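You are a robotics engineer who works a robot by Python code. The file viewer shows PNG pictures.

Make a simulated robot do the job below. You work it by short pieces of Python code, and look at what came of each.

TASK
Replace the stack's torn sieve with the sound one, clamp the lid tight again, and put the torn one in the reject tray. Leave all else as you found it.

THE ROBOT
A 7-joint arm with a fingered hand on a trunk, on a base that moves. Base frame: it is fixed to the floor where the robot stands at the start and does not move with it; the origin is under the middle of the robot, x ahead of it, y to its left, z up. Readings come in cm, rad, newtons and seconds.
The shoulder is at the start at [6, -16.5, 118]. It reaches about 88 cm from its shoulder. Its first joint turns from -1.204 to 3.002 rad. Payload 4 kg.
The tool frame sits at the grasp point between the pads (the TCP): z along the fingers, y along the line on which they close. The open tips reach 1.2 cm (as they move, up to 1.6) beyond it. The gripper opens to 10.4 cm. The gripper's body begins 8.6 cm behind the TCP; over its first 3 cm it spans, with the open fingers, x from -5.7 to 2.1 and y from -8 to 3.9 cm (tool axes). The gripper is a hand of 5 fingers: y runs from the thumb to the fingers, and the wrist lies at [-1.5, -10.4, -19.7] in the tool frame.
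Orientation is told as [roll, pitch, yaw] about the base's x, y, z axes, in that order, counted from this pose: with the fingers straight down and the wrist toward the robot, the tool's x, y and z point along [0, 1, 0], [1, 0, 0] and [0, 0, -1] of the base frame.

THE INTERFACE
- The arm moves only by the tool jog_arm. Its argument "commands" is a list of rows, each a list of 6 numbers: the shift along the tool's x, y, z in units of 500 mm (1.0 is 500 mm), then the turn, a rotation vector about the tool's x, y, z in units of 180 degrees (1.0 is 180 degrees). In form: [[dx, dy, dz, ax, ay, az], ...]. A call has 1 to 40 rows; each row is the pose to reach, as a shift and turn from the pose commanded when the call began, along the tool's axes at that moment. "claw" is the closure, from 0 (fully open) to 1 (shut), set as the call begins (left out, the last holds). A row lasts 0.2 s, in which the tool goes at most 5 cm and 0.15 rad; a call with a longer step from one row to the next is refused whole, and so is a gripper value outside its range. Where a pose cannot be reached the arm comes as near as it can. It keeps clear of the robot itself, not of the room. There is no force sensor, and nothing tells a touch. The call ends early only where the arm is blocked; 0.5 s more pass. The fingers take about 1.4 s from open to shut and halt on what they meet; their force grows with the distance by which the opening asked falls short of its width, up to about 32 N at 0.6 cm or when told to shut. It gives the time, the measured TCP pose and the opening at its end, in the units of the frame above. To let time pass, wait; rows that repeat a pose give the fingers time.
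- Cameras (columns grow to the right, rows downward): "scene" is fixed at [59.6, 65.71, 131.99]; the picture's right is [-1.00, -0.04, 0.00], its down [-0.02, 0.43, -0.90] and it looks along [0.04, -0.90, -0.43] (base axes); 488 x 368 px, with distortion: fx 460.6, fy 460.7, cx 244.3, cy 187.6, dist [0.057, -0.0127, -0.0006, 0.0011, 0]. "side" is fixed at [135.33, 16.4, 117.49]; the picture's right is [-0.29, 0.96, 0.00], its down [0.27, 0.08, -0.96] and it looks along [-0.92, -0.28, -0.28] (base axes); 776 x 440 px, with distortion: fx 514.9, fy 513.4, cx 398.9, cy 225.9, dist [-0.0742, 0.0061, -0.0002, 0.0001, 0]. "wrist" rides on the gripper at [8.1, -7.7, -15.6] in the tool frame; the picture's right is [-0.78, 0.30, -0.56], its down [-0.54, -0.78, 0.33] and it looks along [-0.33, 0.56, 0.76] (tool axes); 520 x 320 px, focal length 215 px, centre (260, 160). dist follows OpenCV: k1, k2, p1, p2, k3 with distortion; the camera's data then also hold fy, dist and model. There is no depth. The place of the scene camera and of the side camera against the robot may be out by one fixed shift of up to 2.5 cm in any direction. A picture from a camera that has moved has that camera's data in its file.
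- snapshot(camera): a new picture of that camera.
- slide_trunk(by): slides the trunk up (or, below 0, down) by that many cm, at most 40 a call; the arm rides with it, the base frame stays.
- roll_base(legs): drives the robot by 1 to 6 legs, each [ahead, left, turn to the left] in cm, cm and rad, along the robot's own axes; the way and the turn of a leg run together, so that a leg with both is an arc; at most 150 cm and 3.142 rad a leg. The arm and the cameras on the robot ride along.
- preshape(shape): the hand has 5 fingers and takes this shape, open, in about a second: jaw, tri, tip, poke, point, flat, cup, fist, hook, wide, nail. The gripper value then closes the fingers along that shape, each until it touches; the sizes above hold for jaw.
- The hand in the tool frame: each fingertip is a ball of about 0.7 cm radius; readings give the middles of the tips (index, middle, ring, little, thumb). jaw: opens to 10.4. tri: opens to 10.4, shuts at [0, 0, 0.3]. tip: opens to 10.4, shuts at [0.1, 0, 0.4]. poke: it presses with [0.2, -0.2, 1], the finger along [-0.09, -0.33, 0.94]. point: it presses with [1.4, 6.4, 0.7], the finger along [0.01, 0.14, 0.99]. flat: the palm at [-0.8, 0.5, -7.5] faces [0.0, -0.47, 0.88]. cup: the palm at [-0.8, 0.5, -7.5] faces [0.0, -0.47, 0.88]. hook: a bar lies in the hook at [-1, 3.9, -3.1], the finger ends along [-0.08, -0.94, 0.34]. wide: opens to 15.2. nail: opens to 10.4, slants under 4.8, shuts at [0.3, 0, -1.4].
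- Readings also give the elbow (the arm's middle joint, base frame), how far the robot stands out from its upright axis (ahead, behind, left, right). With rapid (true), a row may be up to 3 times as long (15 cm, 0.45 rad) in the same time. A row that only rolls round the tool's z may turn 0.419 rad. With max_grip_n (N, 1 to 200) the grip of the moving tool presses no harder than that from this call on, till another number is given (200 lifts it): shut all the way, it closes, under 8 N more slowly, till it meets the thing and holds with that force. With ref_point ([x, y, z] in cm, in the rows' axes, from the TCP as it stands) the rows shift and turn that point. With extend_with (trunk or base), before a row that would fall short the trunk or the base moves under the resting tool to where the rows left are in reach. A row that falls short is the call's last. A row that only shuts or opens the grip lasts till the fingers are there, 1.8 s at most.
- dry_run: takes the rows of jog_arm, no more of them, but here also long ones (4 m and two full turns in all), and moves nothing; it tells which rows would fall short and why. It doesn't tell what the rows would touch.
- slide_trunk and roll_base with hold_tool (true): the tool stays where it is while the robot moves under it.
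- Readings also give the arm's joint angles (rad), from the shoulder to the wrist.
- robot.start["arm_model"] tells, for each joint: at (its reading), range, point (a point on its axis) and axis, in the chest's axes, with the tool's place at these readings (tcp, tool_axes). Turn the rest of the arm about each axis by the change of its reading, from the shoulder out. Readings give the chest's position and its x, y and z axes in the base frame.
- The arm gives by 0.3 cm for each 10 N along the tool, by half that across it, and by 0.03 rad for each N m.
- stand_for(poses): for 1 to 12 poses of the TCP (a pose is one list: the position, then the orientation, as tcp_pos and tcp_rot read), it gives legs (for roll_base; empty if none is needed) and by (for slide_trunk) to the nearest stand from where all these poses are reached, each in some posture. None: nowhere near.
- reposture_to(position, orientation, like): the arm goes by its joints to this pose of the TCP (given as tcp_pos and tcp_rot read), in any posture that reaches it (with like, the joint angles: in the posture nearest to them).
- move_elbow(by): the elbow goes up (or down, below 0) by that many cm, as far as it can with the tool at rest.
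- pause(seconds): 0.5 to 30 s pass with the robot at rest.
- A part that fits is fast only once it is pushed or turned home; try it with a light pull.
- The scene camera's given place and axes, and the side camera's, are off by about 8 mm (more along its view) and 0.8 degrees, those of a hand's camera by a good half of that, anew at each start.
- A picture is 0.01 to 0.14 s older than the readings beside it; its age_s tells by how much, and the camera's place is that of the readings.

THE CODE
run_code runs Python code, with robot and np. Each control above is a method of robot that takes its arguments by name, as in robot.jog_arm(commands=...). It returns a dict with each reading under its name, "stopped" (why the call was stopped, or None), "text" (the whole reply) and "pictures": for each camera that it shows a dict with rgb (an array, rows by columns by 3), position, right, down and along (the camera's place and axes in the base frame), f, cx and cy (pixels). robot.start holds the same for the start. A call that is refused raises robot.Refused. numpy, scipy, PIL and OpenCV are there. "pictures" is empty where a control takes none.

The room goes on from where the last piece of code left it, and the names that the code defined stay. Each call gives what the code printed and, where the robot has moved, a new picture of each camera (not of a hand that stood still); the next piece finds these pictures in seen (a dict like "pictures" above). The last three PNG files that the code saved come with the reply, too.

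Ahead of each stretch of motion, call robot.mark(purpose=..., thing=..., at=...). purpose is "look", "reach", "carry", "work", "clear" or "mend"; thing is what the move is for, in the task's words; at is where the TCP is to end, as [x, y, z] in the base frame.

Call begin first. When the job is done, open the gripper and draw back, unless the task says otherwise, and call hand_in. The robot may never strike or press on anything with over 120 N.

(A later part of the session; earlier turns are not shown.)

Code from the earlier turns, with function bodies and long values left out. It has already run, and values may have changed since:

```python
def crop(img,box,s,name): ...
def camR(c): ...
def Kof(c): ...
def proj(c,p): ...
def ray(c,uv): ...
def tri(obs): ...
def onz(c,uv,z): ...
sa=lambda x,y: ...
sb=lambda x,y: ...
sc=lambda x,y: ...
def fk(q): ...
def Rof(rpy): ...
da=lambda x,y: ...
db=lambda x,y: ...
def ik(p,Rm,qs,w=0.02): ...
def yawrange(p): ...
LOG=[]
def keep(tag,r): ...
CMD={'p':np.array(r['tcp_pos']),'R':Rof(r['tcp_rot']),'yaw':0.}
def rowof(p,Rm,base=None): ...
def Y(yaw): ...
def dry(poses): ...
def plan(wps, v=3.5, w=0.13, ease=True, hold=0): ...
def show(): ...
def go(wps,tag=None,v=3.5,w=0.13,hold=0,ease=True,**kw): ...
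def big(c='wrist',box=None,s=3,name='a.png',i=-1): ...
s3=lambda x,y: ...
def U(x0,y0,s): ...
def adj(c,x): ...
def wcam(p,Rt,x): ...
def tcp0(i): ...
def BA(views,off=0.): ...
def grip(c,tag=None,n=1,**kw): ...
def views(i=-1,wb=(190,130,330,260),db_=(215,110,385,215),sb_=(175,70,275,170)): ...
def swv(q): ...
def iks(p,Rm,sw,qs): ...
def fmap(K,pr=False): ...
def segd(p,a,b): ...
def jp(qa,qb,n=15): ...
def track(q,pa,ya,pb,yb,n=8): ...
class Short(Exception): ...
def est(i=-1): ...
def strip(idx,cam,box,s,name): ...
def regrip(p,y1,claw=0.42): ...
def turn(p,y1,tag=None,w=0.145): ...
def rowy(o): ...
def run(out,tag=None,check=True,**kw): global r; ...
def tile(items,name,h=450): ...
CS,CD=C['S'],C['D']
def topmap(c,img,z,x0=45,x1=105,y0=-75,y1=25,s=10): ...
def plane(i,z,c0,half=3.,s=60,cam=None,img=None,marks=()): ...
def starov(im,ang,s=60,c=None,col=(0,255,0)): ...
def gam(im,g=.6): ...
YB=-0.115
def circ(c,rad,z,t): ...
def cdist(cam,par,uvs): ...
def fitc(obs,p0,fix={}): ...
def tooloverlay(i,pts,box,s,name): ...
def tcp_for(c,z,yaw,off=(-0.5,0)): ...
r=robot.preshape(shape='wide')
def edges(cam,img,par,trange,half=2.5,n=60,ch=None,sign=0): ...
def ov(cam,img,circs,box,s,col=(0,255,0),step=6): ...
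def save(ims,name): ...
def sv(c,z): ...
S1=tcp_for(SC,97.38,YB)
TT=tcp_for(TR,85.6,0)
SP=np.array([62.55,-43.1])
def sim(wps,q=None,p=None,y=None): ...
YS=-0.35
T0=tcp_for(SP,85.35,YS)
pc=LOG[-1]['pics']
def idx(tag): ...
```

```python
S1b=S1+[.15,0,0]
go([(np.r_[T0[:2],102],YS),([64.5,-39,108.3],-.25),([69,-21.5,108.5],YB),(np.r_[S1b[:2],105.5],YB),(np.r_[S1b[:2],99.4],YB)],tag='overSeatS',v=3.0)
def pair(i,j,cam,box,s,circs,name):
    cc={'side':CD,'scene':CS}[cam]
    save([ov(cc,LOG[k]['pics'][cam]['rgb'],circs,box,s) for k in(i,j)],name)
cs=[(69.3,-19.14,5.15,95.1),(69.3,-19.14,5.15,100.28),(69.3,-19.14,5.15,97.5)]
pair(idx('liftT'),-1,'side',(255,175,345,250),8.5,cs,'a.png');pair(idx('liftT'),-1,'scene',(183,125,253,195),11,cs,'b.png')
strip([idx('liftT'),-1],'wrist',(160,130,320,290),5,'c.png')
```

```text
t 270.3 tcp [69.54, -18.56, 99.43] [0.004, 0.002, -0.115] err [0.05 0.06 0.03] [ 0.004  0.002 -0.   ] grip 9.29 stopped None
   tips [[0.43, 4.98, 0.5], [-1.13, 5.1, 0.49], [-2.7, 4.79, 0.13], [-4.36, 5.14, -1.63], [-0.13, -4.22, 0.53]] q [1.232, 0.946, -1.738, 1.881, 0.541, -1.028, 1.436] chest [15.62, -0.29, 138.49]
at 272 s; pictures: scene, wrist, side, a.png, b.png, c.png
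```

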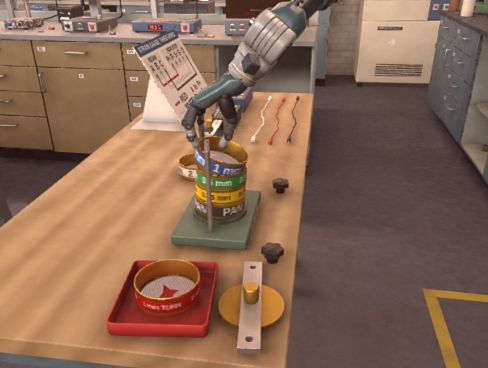

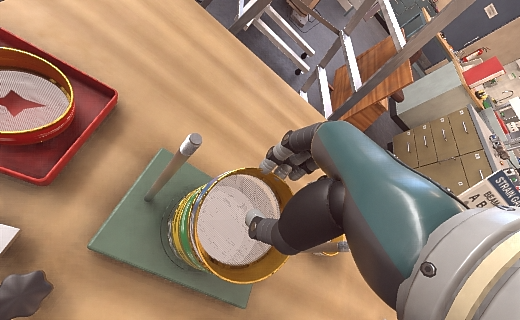

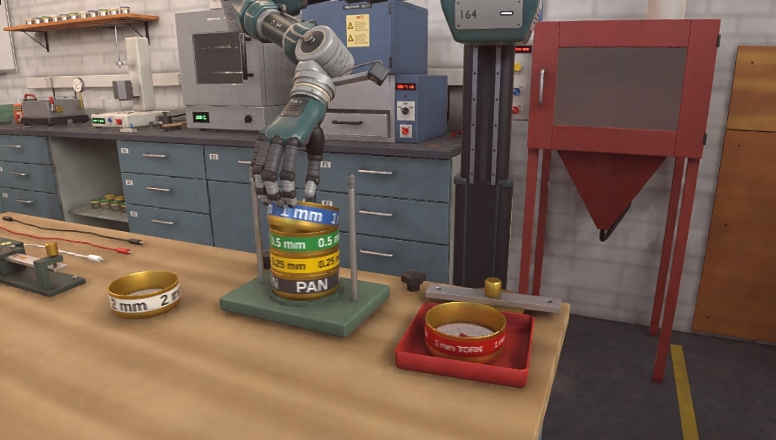

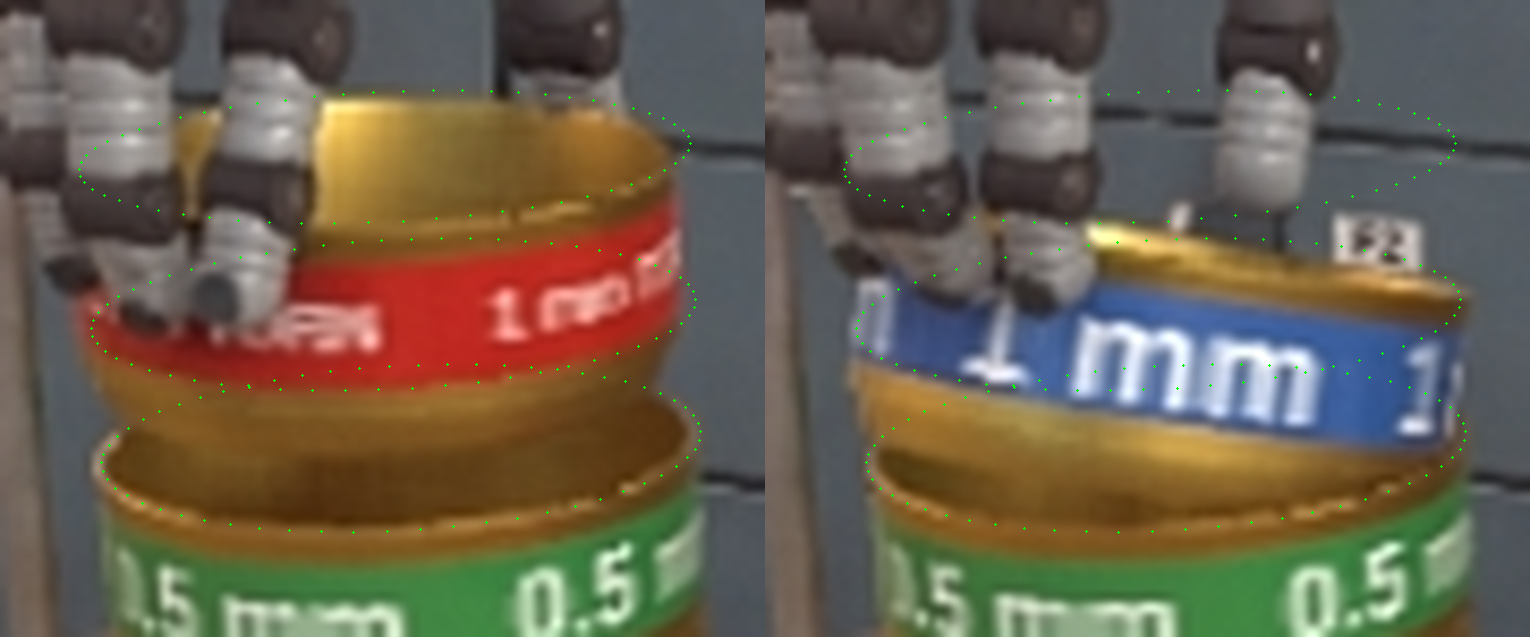

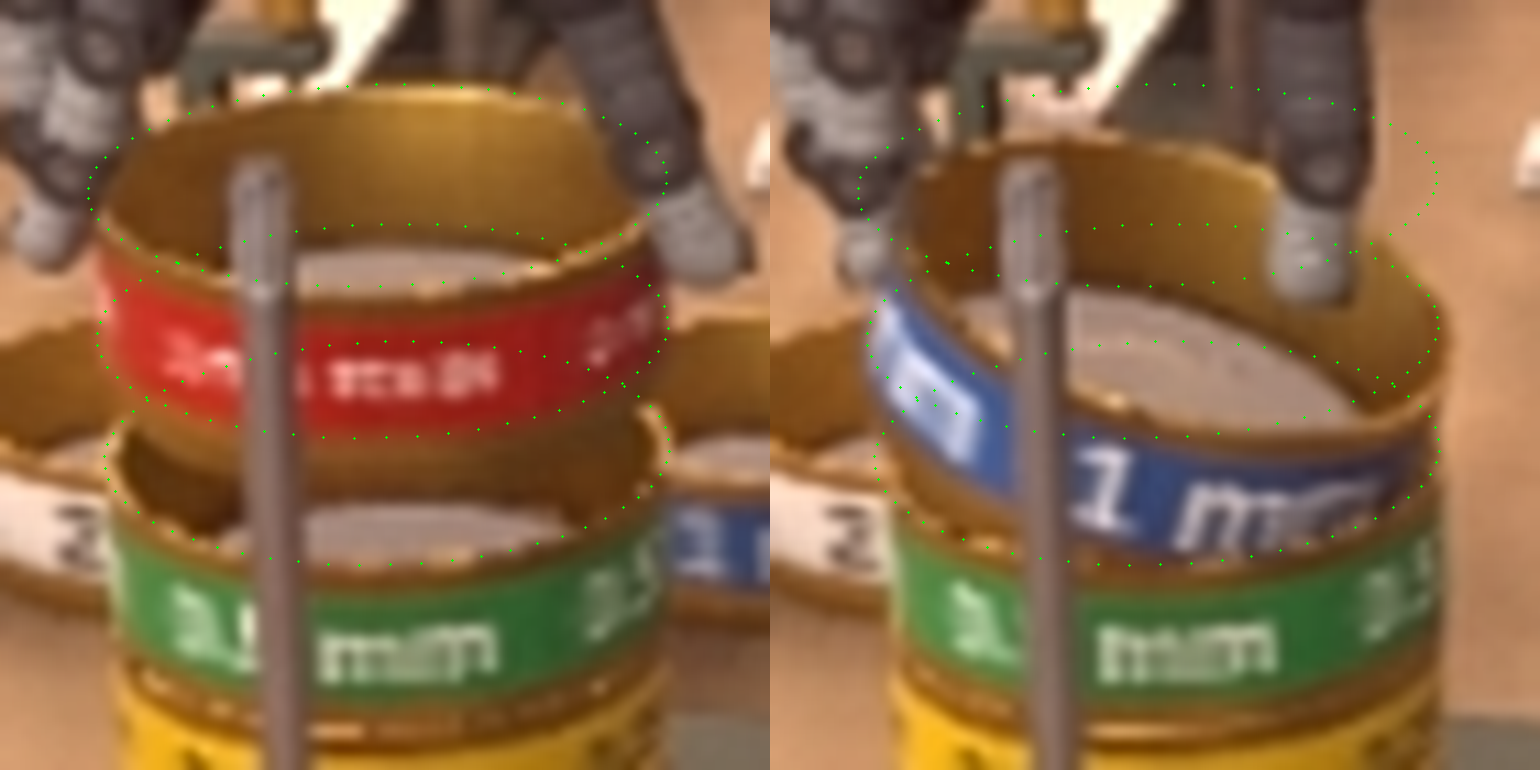

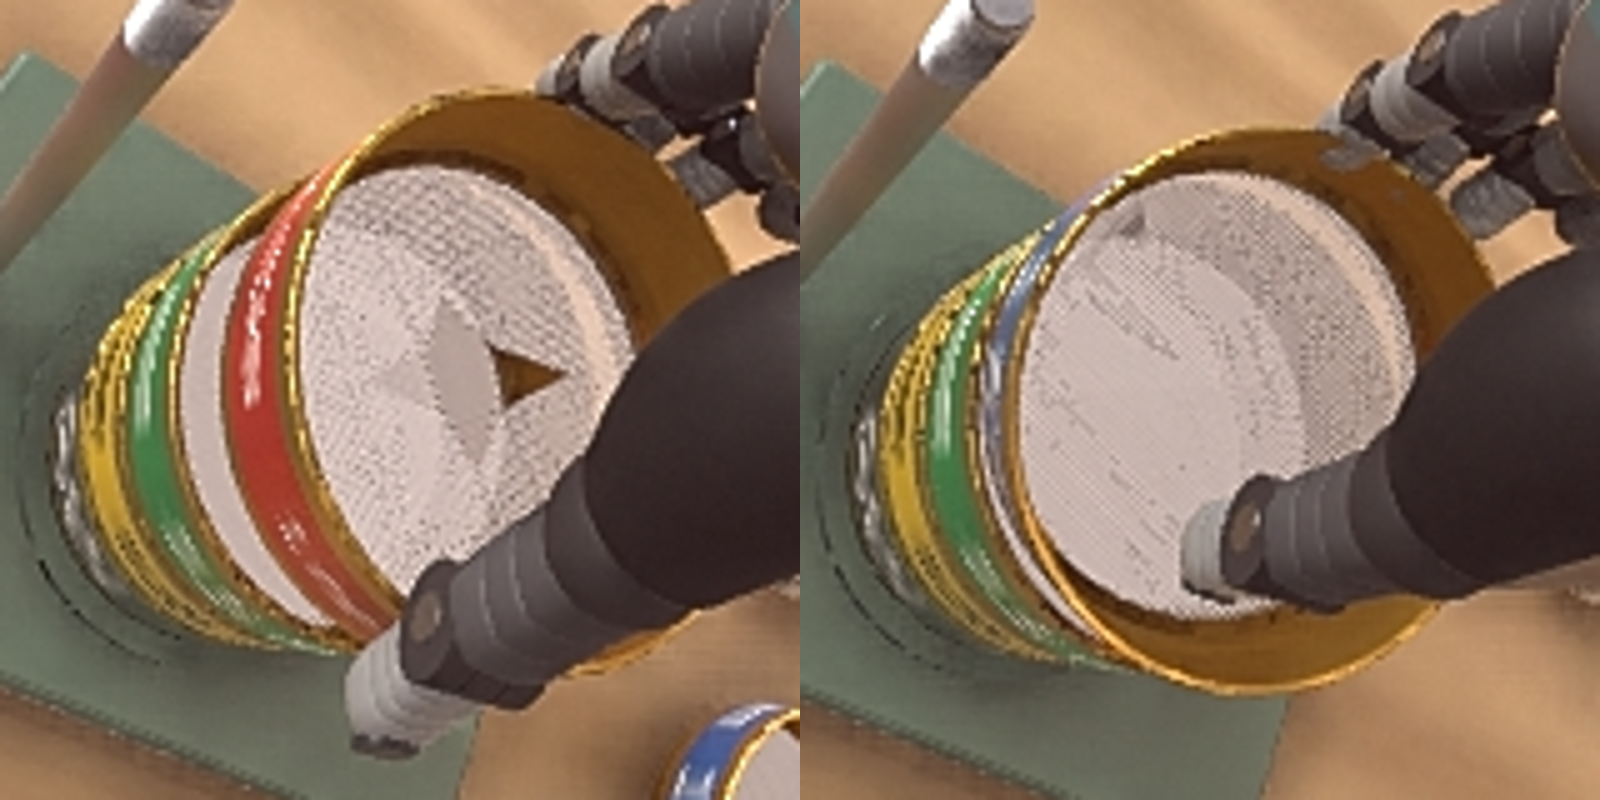

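```python
keep('slip',r)
strip([idx('overS'),-2,-1],'side',(250,170,360,320),4.6,'a.png');strip([idx('overS'),-2,-1],'scene',(180,115,260,235),6.3,'b.png');big('wrist',(140,110,340,300),5,'c.png')
```

```text
at 277 s; pictures: a.png, b.png, c.png
```

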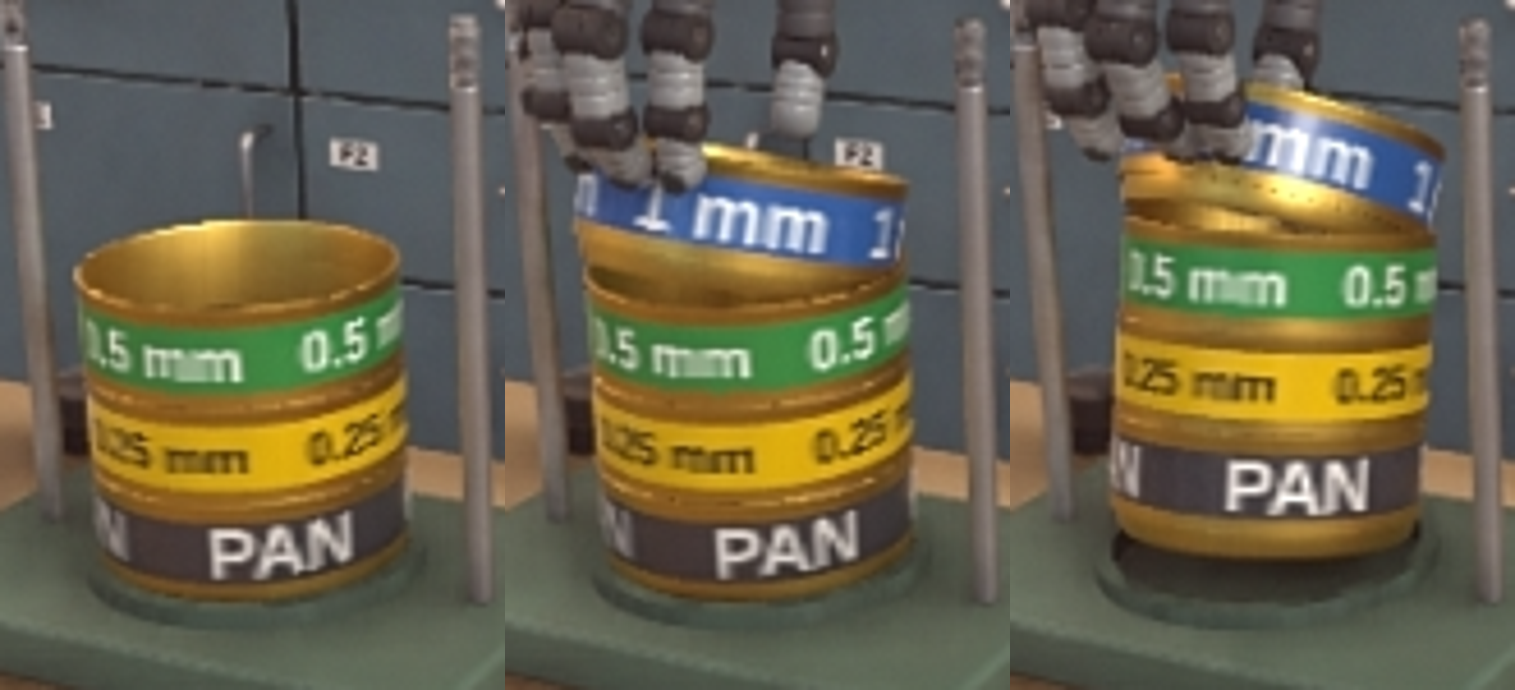

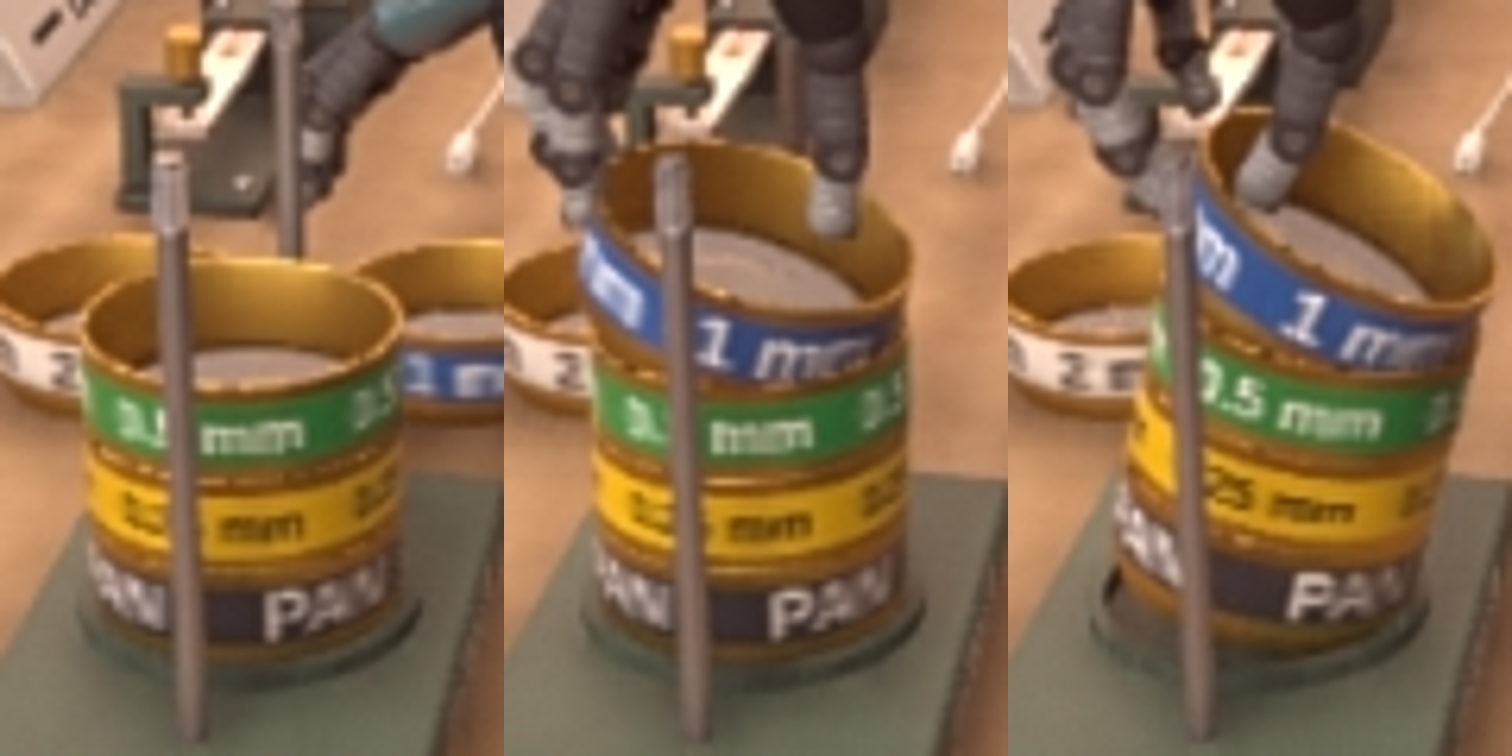

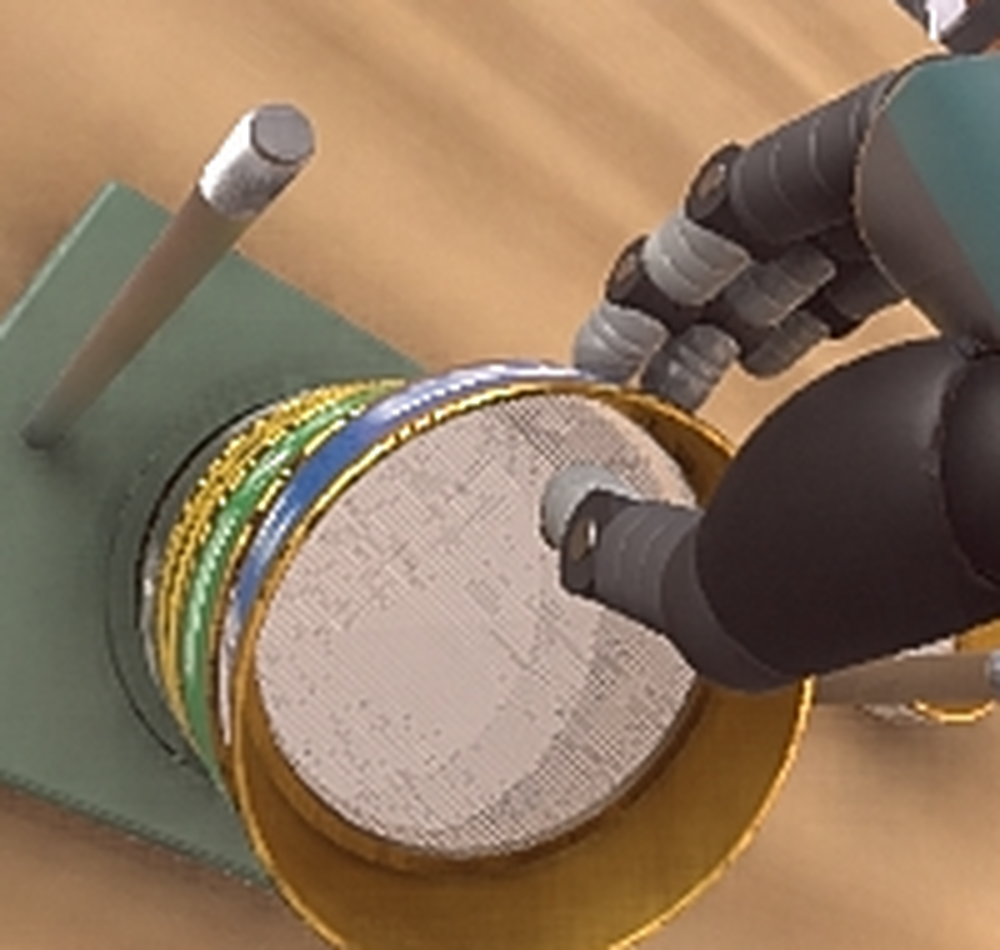

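```python
r=robot.pause(seconds=0.5);show();keep('slip2',r)
strip([-2,-1],'side',(250,160,370,320),6,'a.png');strip([-2,-1],'scene',(180,110,280,235),7.5,'b.png');big('wrist',(140,110,360,320),5,'c.png')
```

```text
t 282.0 tcp [69.9, -18.57, 99.92] [0.004, -0.008, -0.113] err [0.41 0.05 0.52] [ 0.003 -0.008  0.002] grip 2.45 stopped None
   tips [[0.54, 1.68, 0.33], [-1.13, 2.16, 0.43], [-2.68, 3.86, 0.14], [-4.27, 1.48, -1.24], [0.05, -1.29, 0.23]] q [1.236, 0.948, -1.733, 1.885, 0.536, -1.03, 1.436] chest [15.68, -0.38, 138.59]
at 284 s; pictures: scene, wrist, side, a.png, b.png, c.png
```

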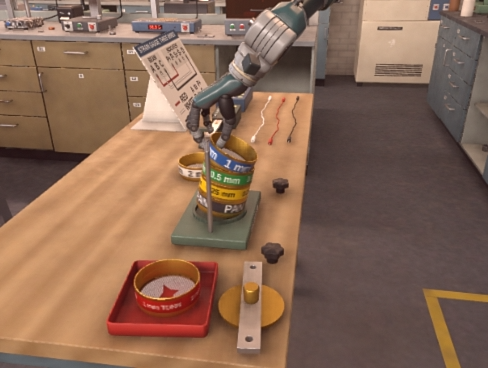

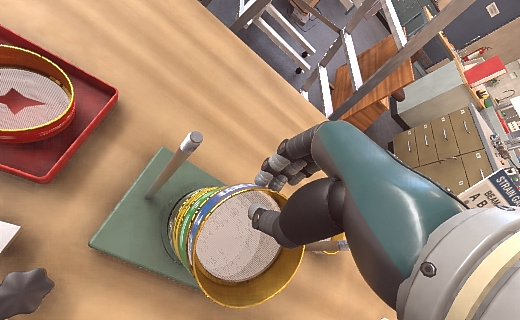

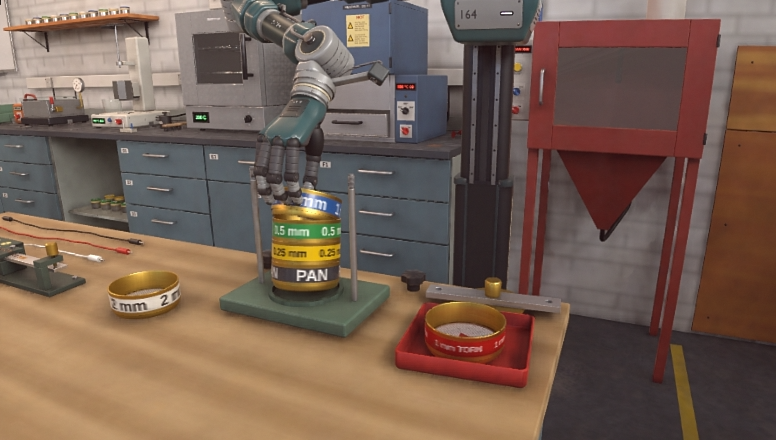

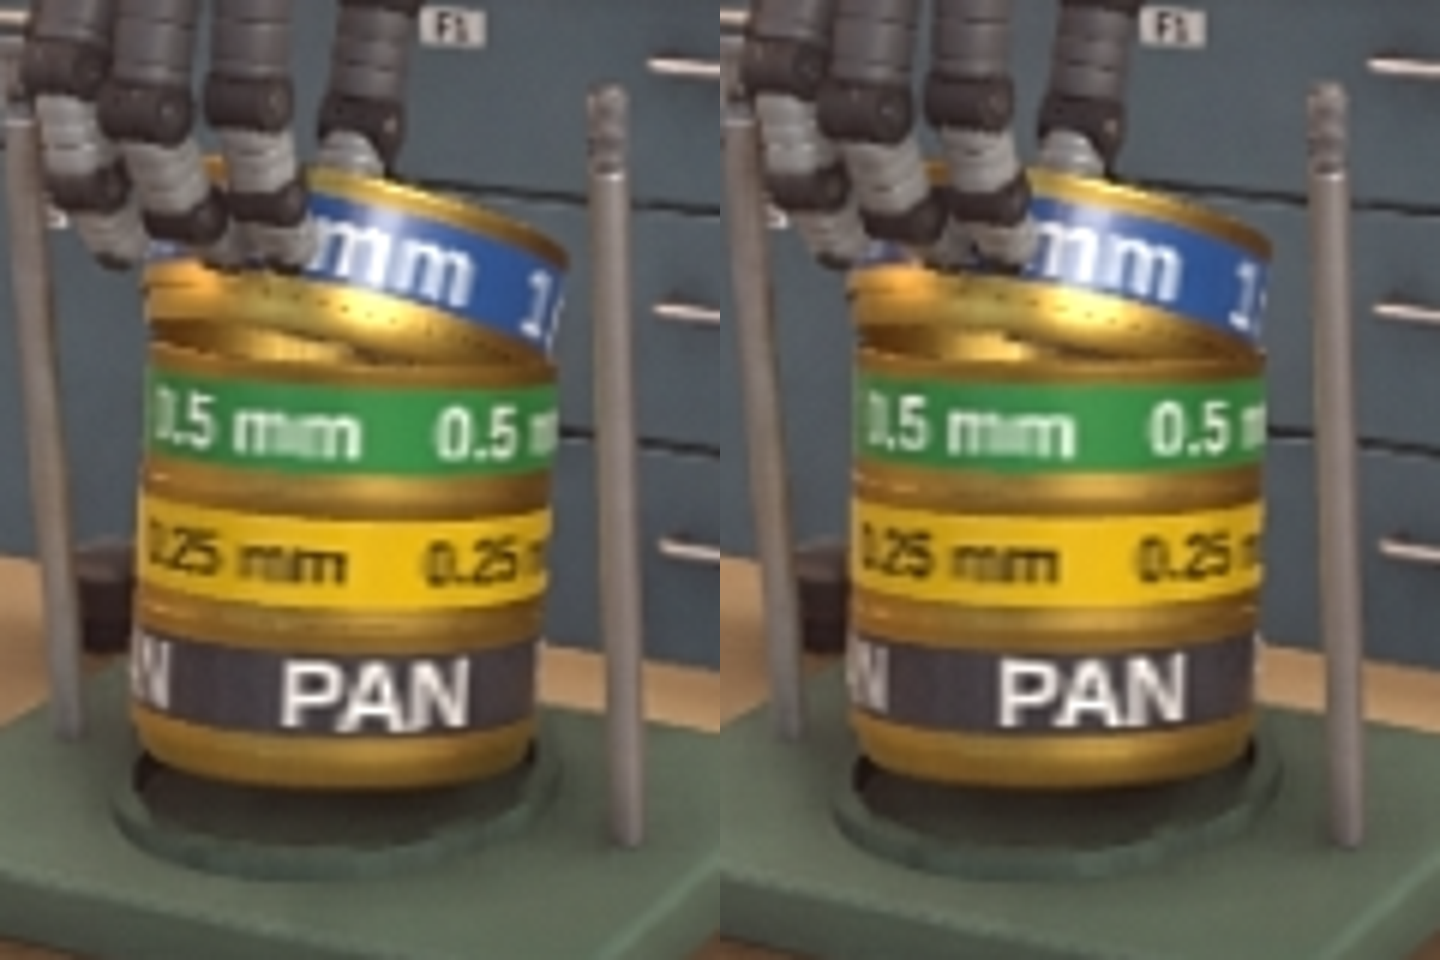

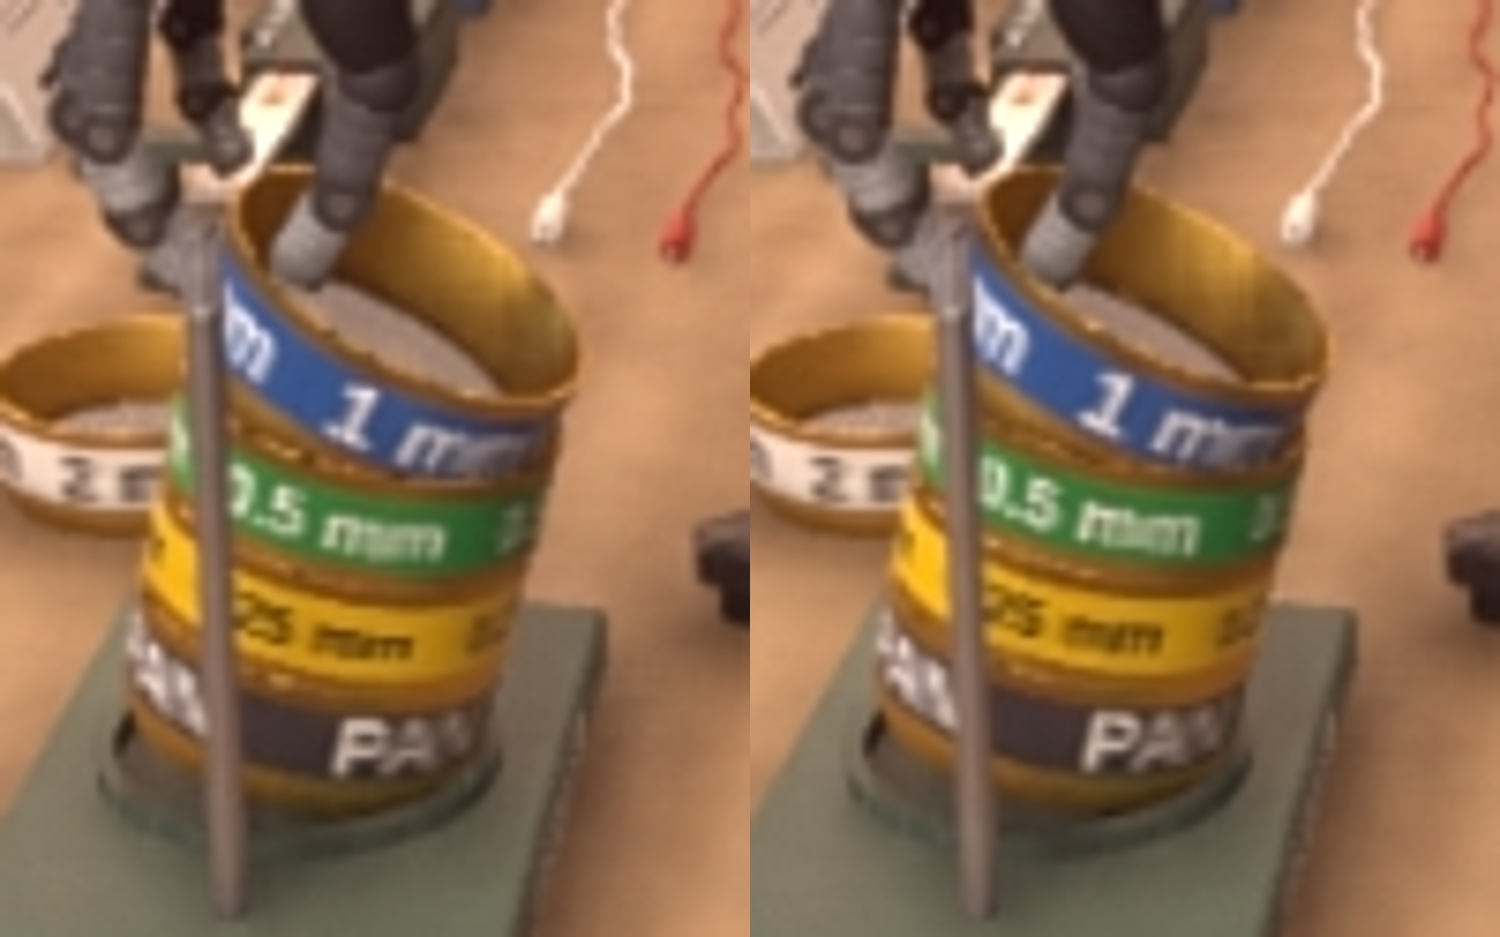

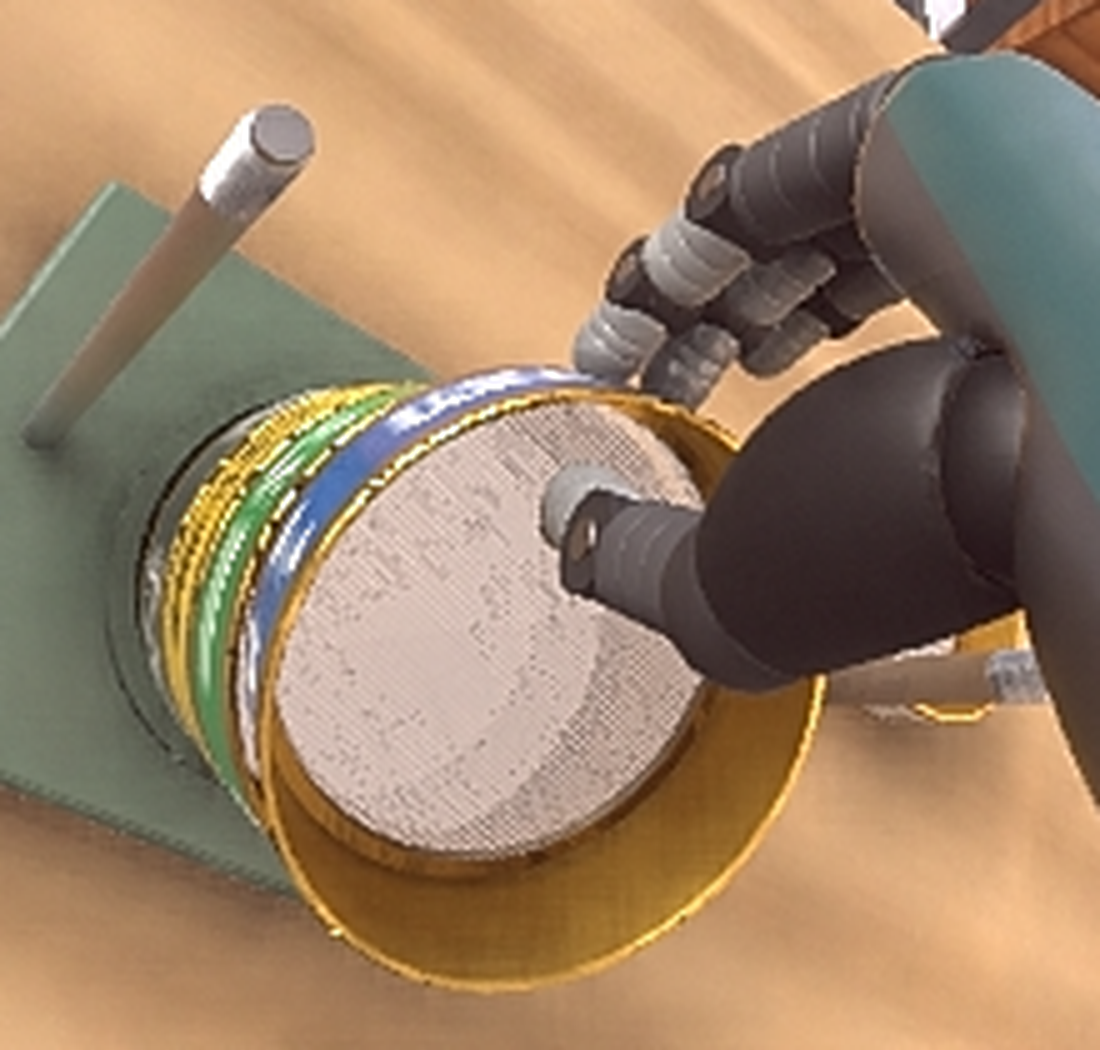

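```python
robot.mark(purpose='mend',thing='sieve stack: let it rock back upright, seat the sound sieve',at=[73.6,-19.1,97.9])
p0=CMD['p'].copy();ey=Y(YB)[:,1]
path=[(0,.15),(.15,.25),(.35,.3),(.6,.3),(.85,.25),(1.1,.15),(1.35,.05),(1.6,-.1),(1.85,-.25),(2.1,-.4)]
run([np.r_[p0+ey*a+[0,0,b],YB] for a,b in path],'back1',claw=0.82)
strip([-2,-1],'side',(250,160,370,320),6,'a.png');strip([-2,-1],'scene',(180,110,280,235),7.5,'b.png');big('wrist',(140,110,360,320),4,'c.png')
```

```text
t 287.1 tcp [71.94, -18.88, 99.34] [0.004, -0.008, -0.113] err [ 0.37 -0.02  0.34] [ 0.003 -0.008  0.002] grip 2.86 stopped None
   tips [[0.66, 2.38, 0.38], [-1.04, 2.52, 0.52], [-2.72, 2.19, 0.07], [-4.24, 2.25, -1.29], [-0.02, -2.18, 0.32]] q [1.234, 0.916, -1.723, 1.806, 0.562, -0.995, 1.4] chest [15.71, -0.4, 138.59]
at 289 s; pictures: scene, wrist, side, a.png, b.png, c.png
```

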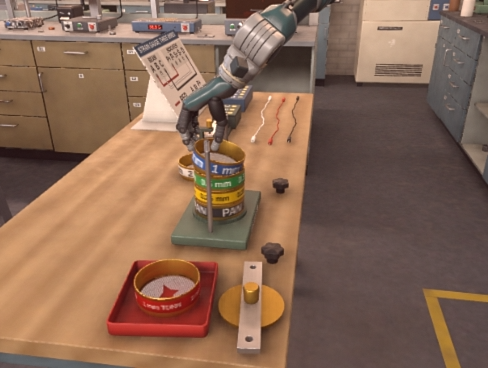

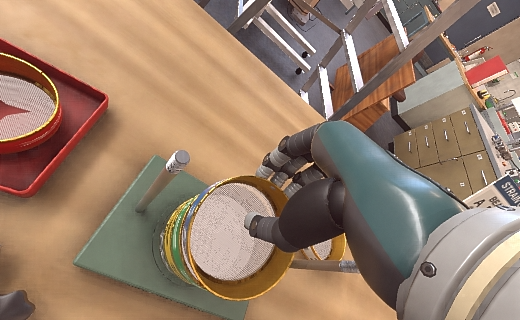

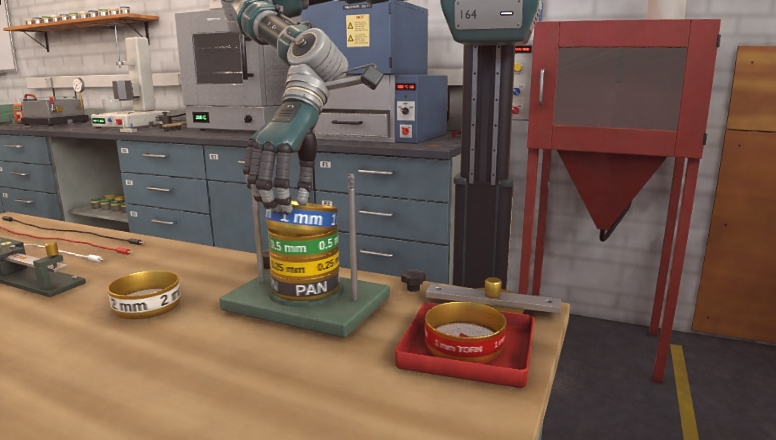

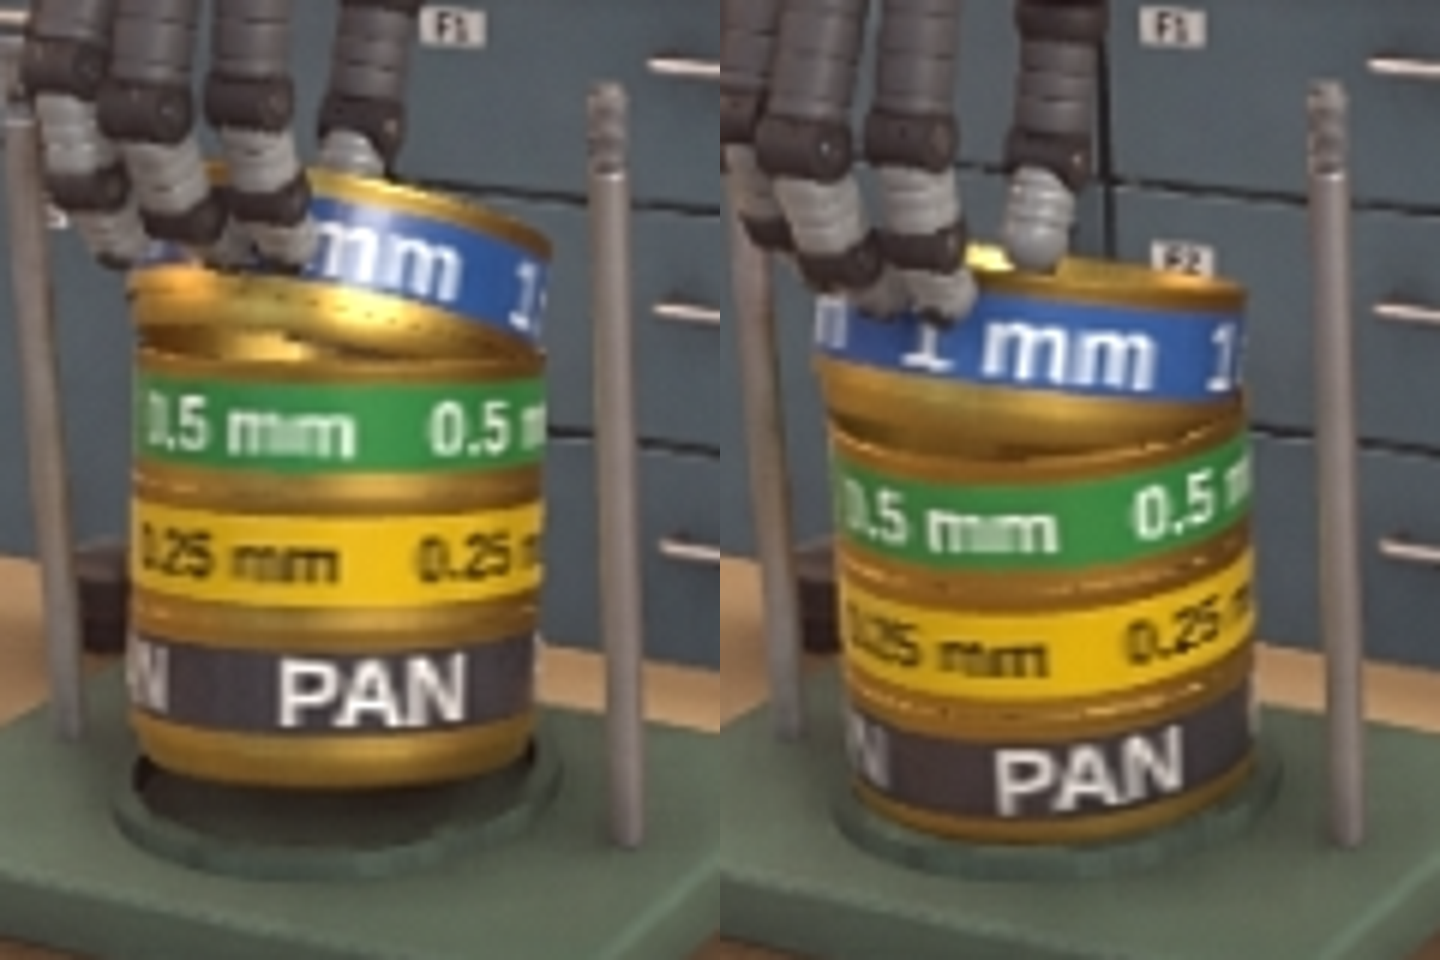

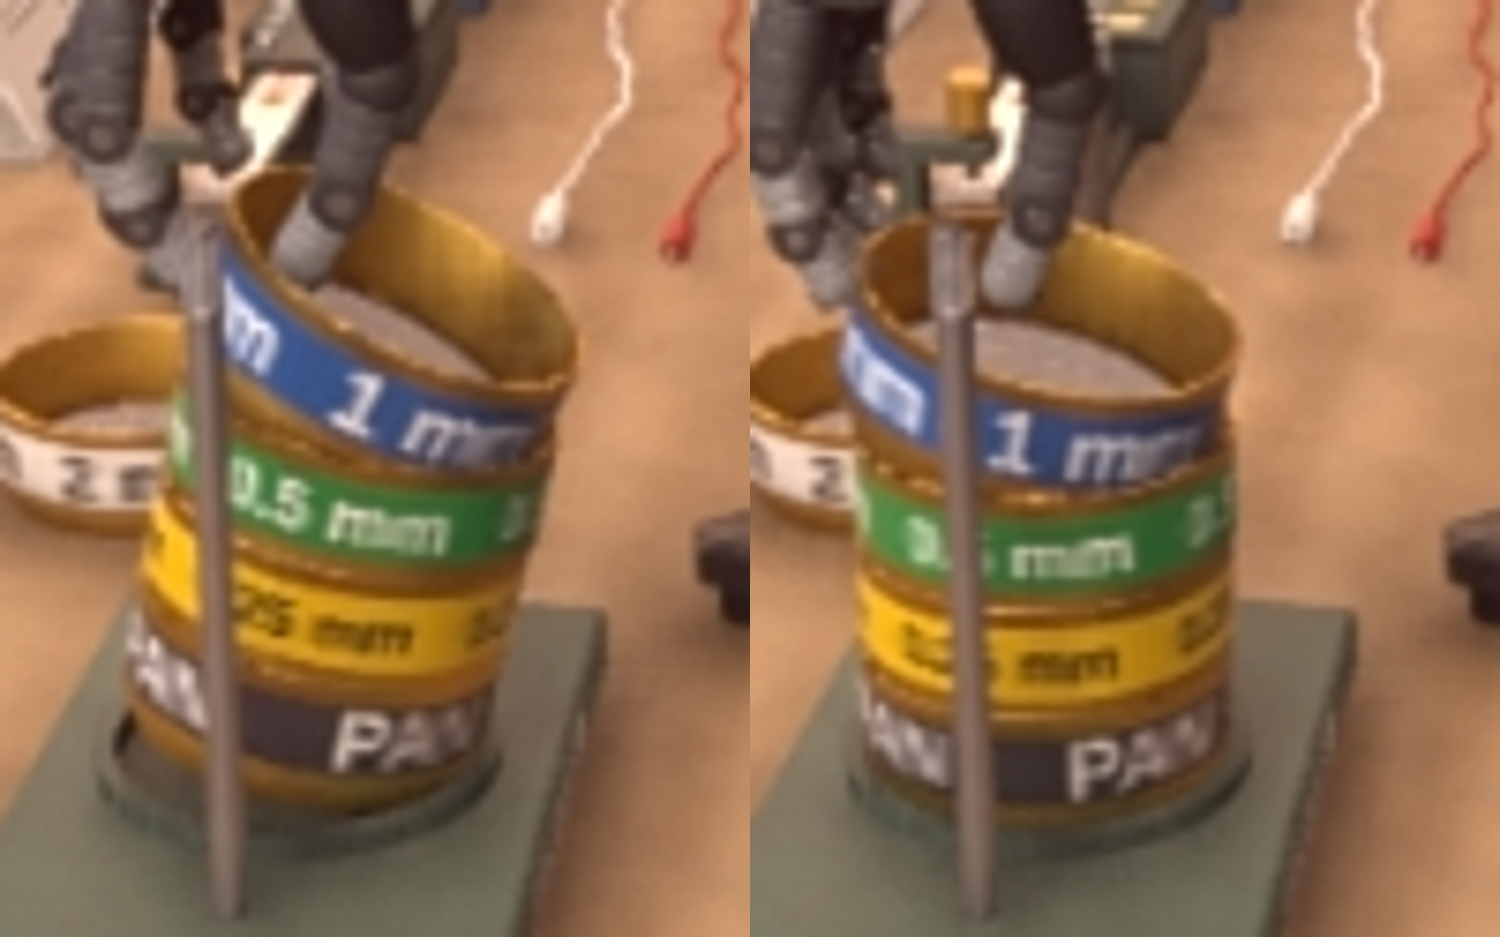

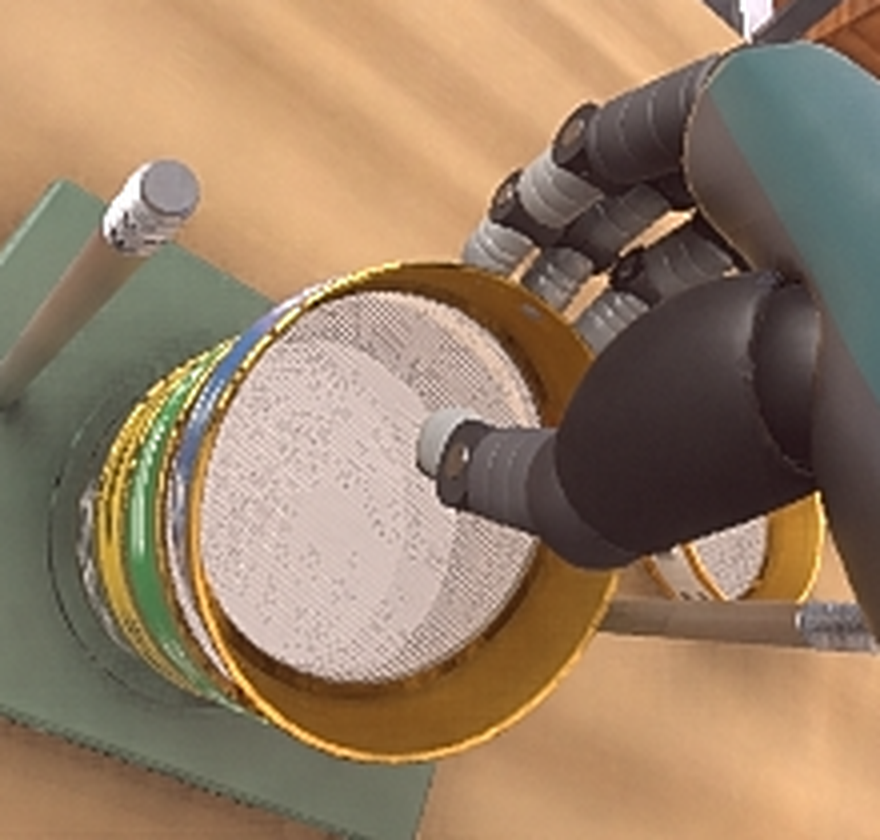

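```python
p0=CMD['p'].copy()
path=[(.1,-.2),(.22,-.45),(.35,-.7),(.5,-.95),(.65,-1.2),(.85,-1.4),(1.1,-1.5),(1.4,-1.5),(1.6,-1.5)]
run([np.r_[p0+ey*a+[0,0,b],YB] for a,b in path],'back2')
strip([idx('overT'),-1],'side',(250,160,370,320),6,'a.png');strip([idx('overT'),-1],'scene',(170,110,270,235),7.5,'b.png');big('wrist',(140,110,360,320),4,'c.png')
```

```text
t 295.5 tcp [73.15, -19.17, 97.44] [0.001, 0.006, -0.115] err [-0.01 -0.12 -0.06] [ 0.002  0.006 -0.   ] grip 2.62 stopped None
   tips [[0.6, 2.06, 0.38], [-1.1, 2.01, 0.35], [-2.73, 2.08, 0.21], [-4.24, 2.25, -1.29], [-0.02, -2.18, 0.32]] q [1.21, 0.874, -1.723, 1.714, 0.572, -0.949, 1.377] chest [15.63, -0.42, 138.45]
at 296 s; pictures: scene, wrist, side, a.png, b.png, c.png
```

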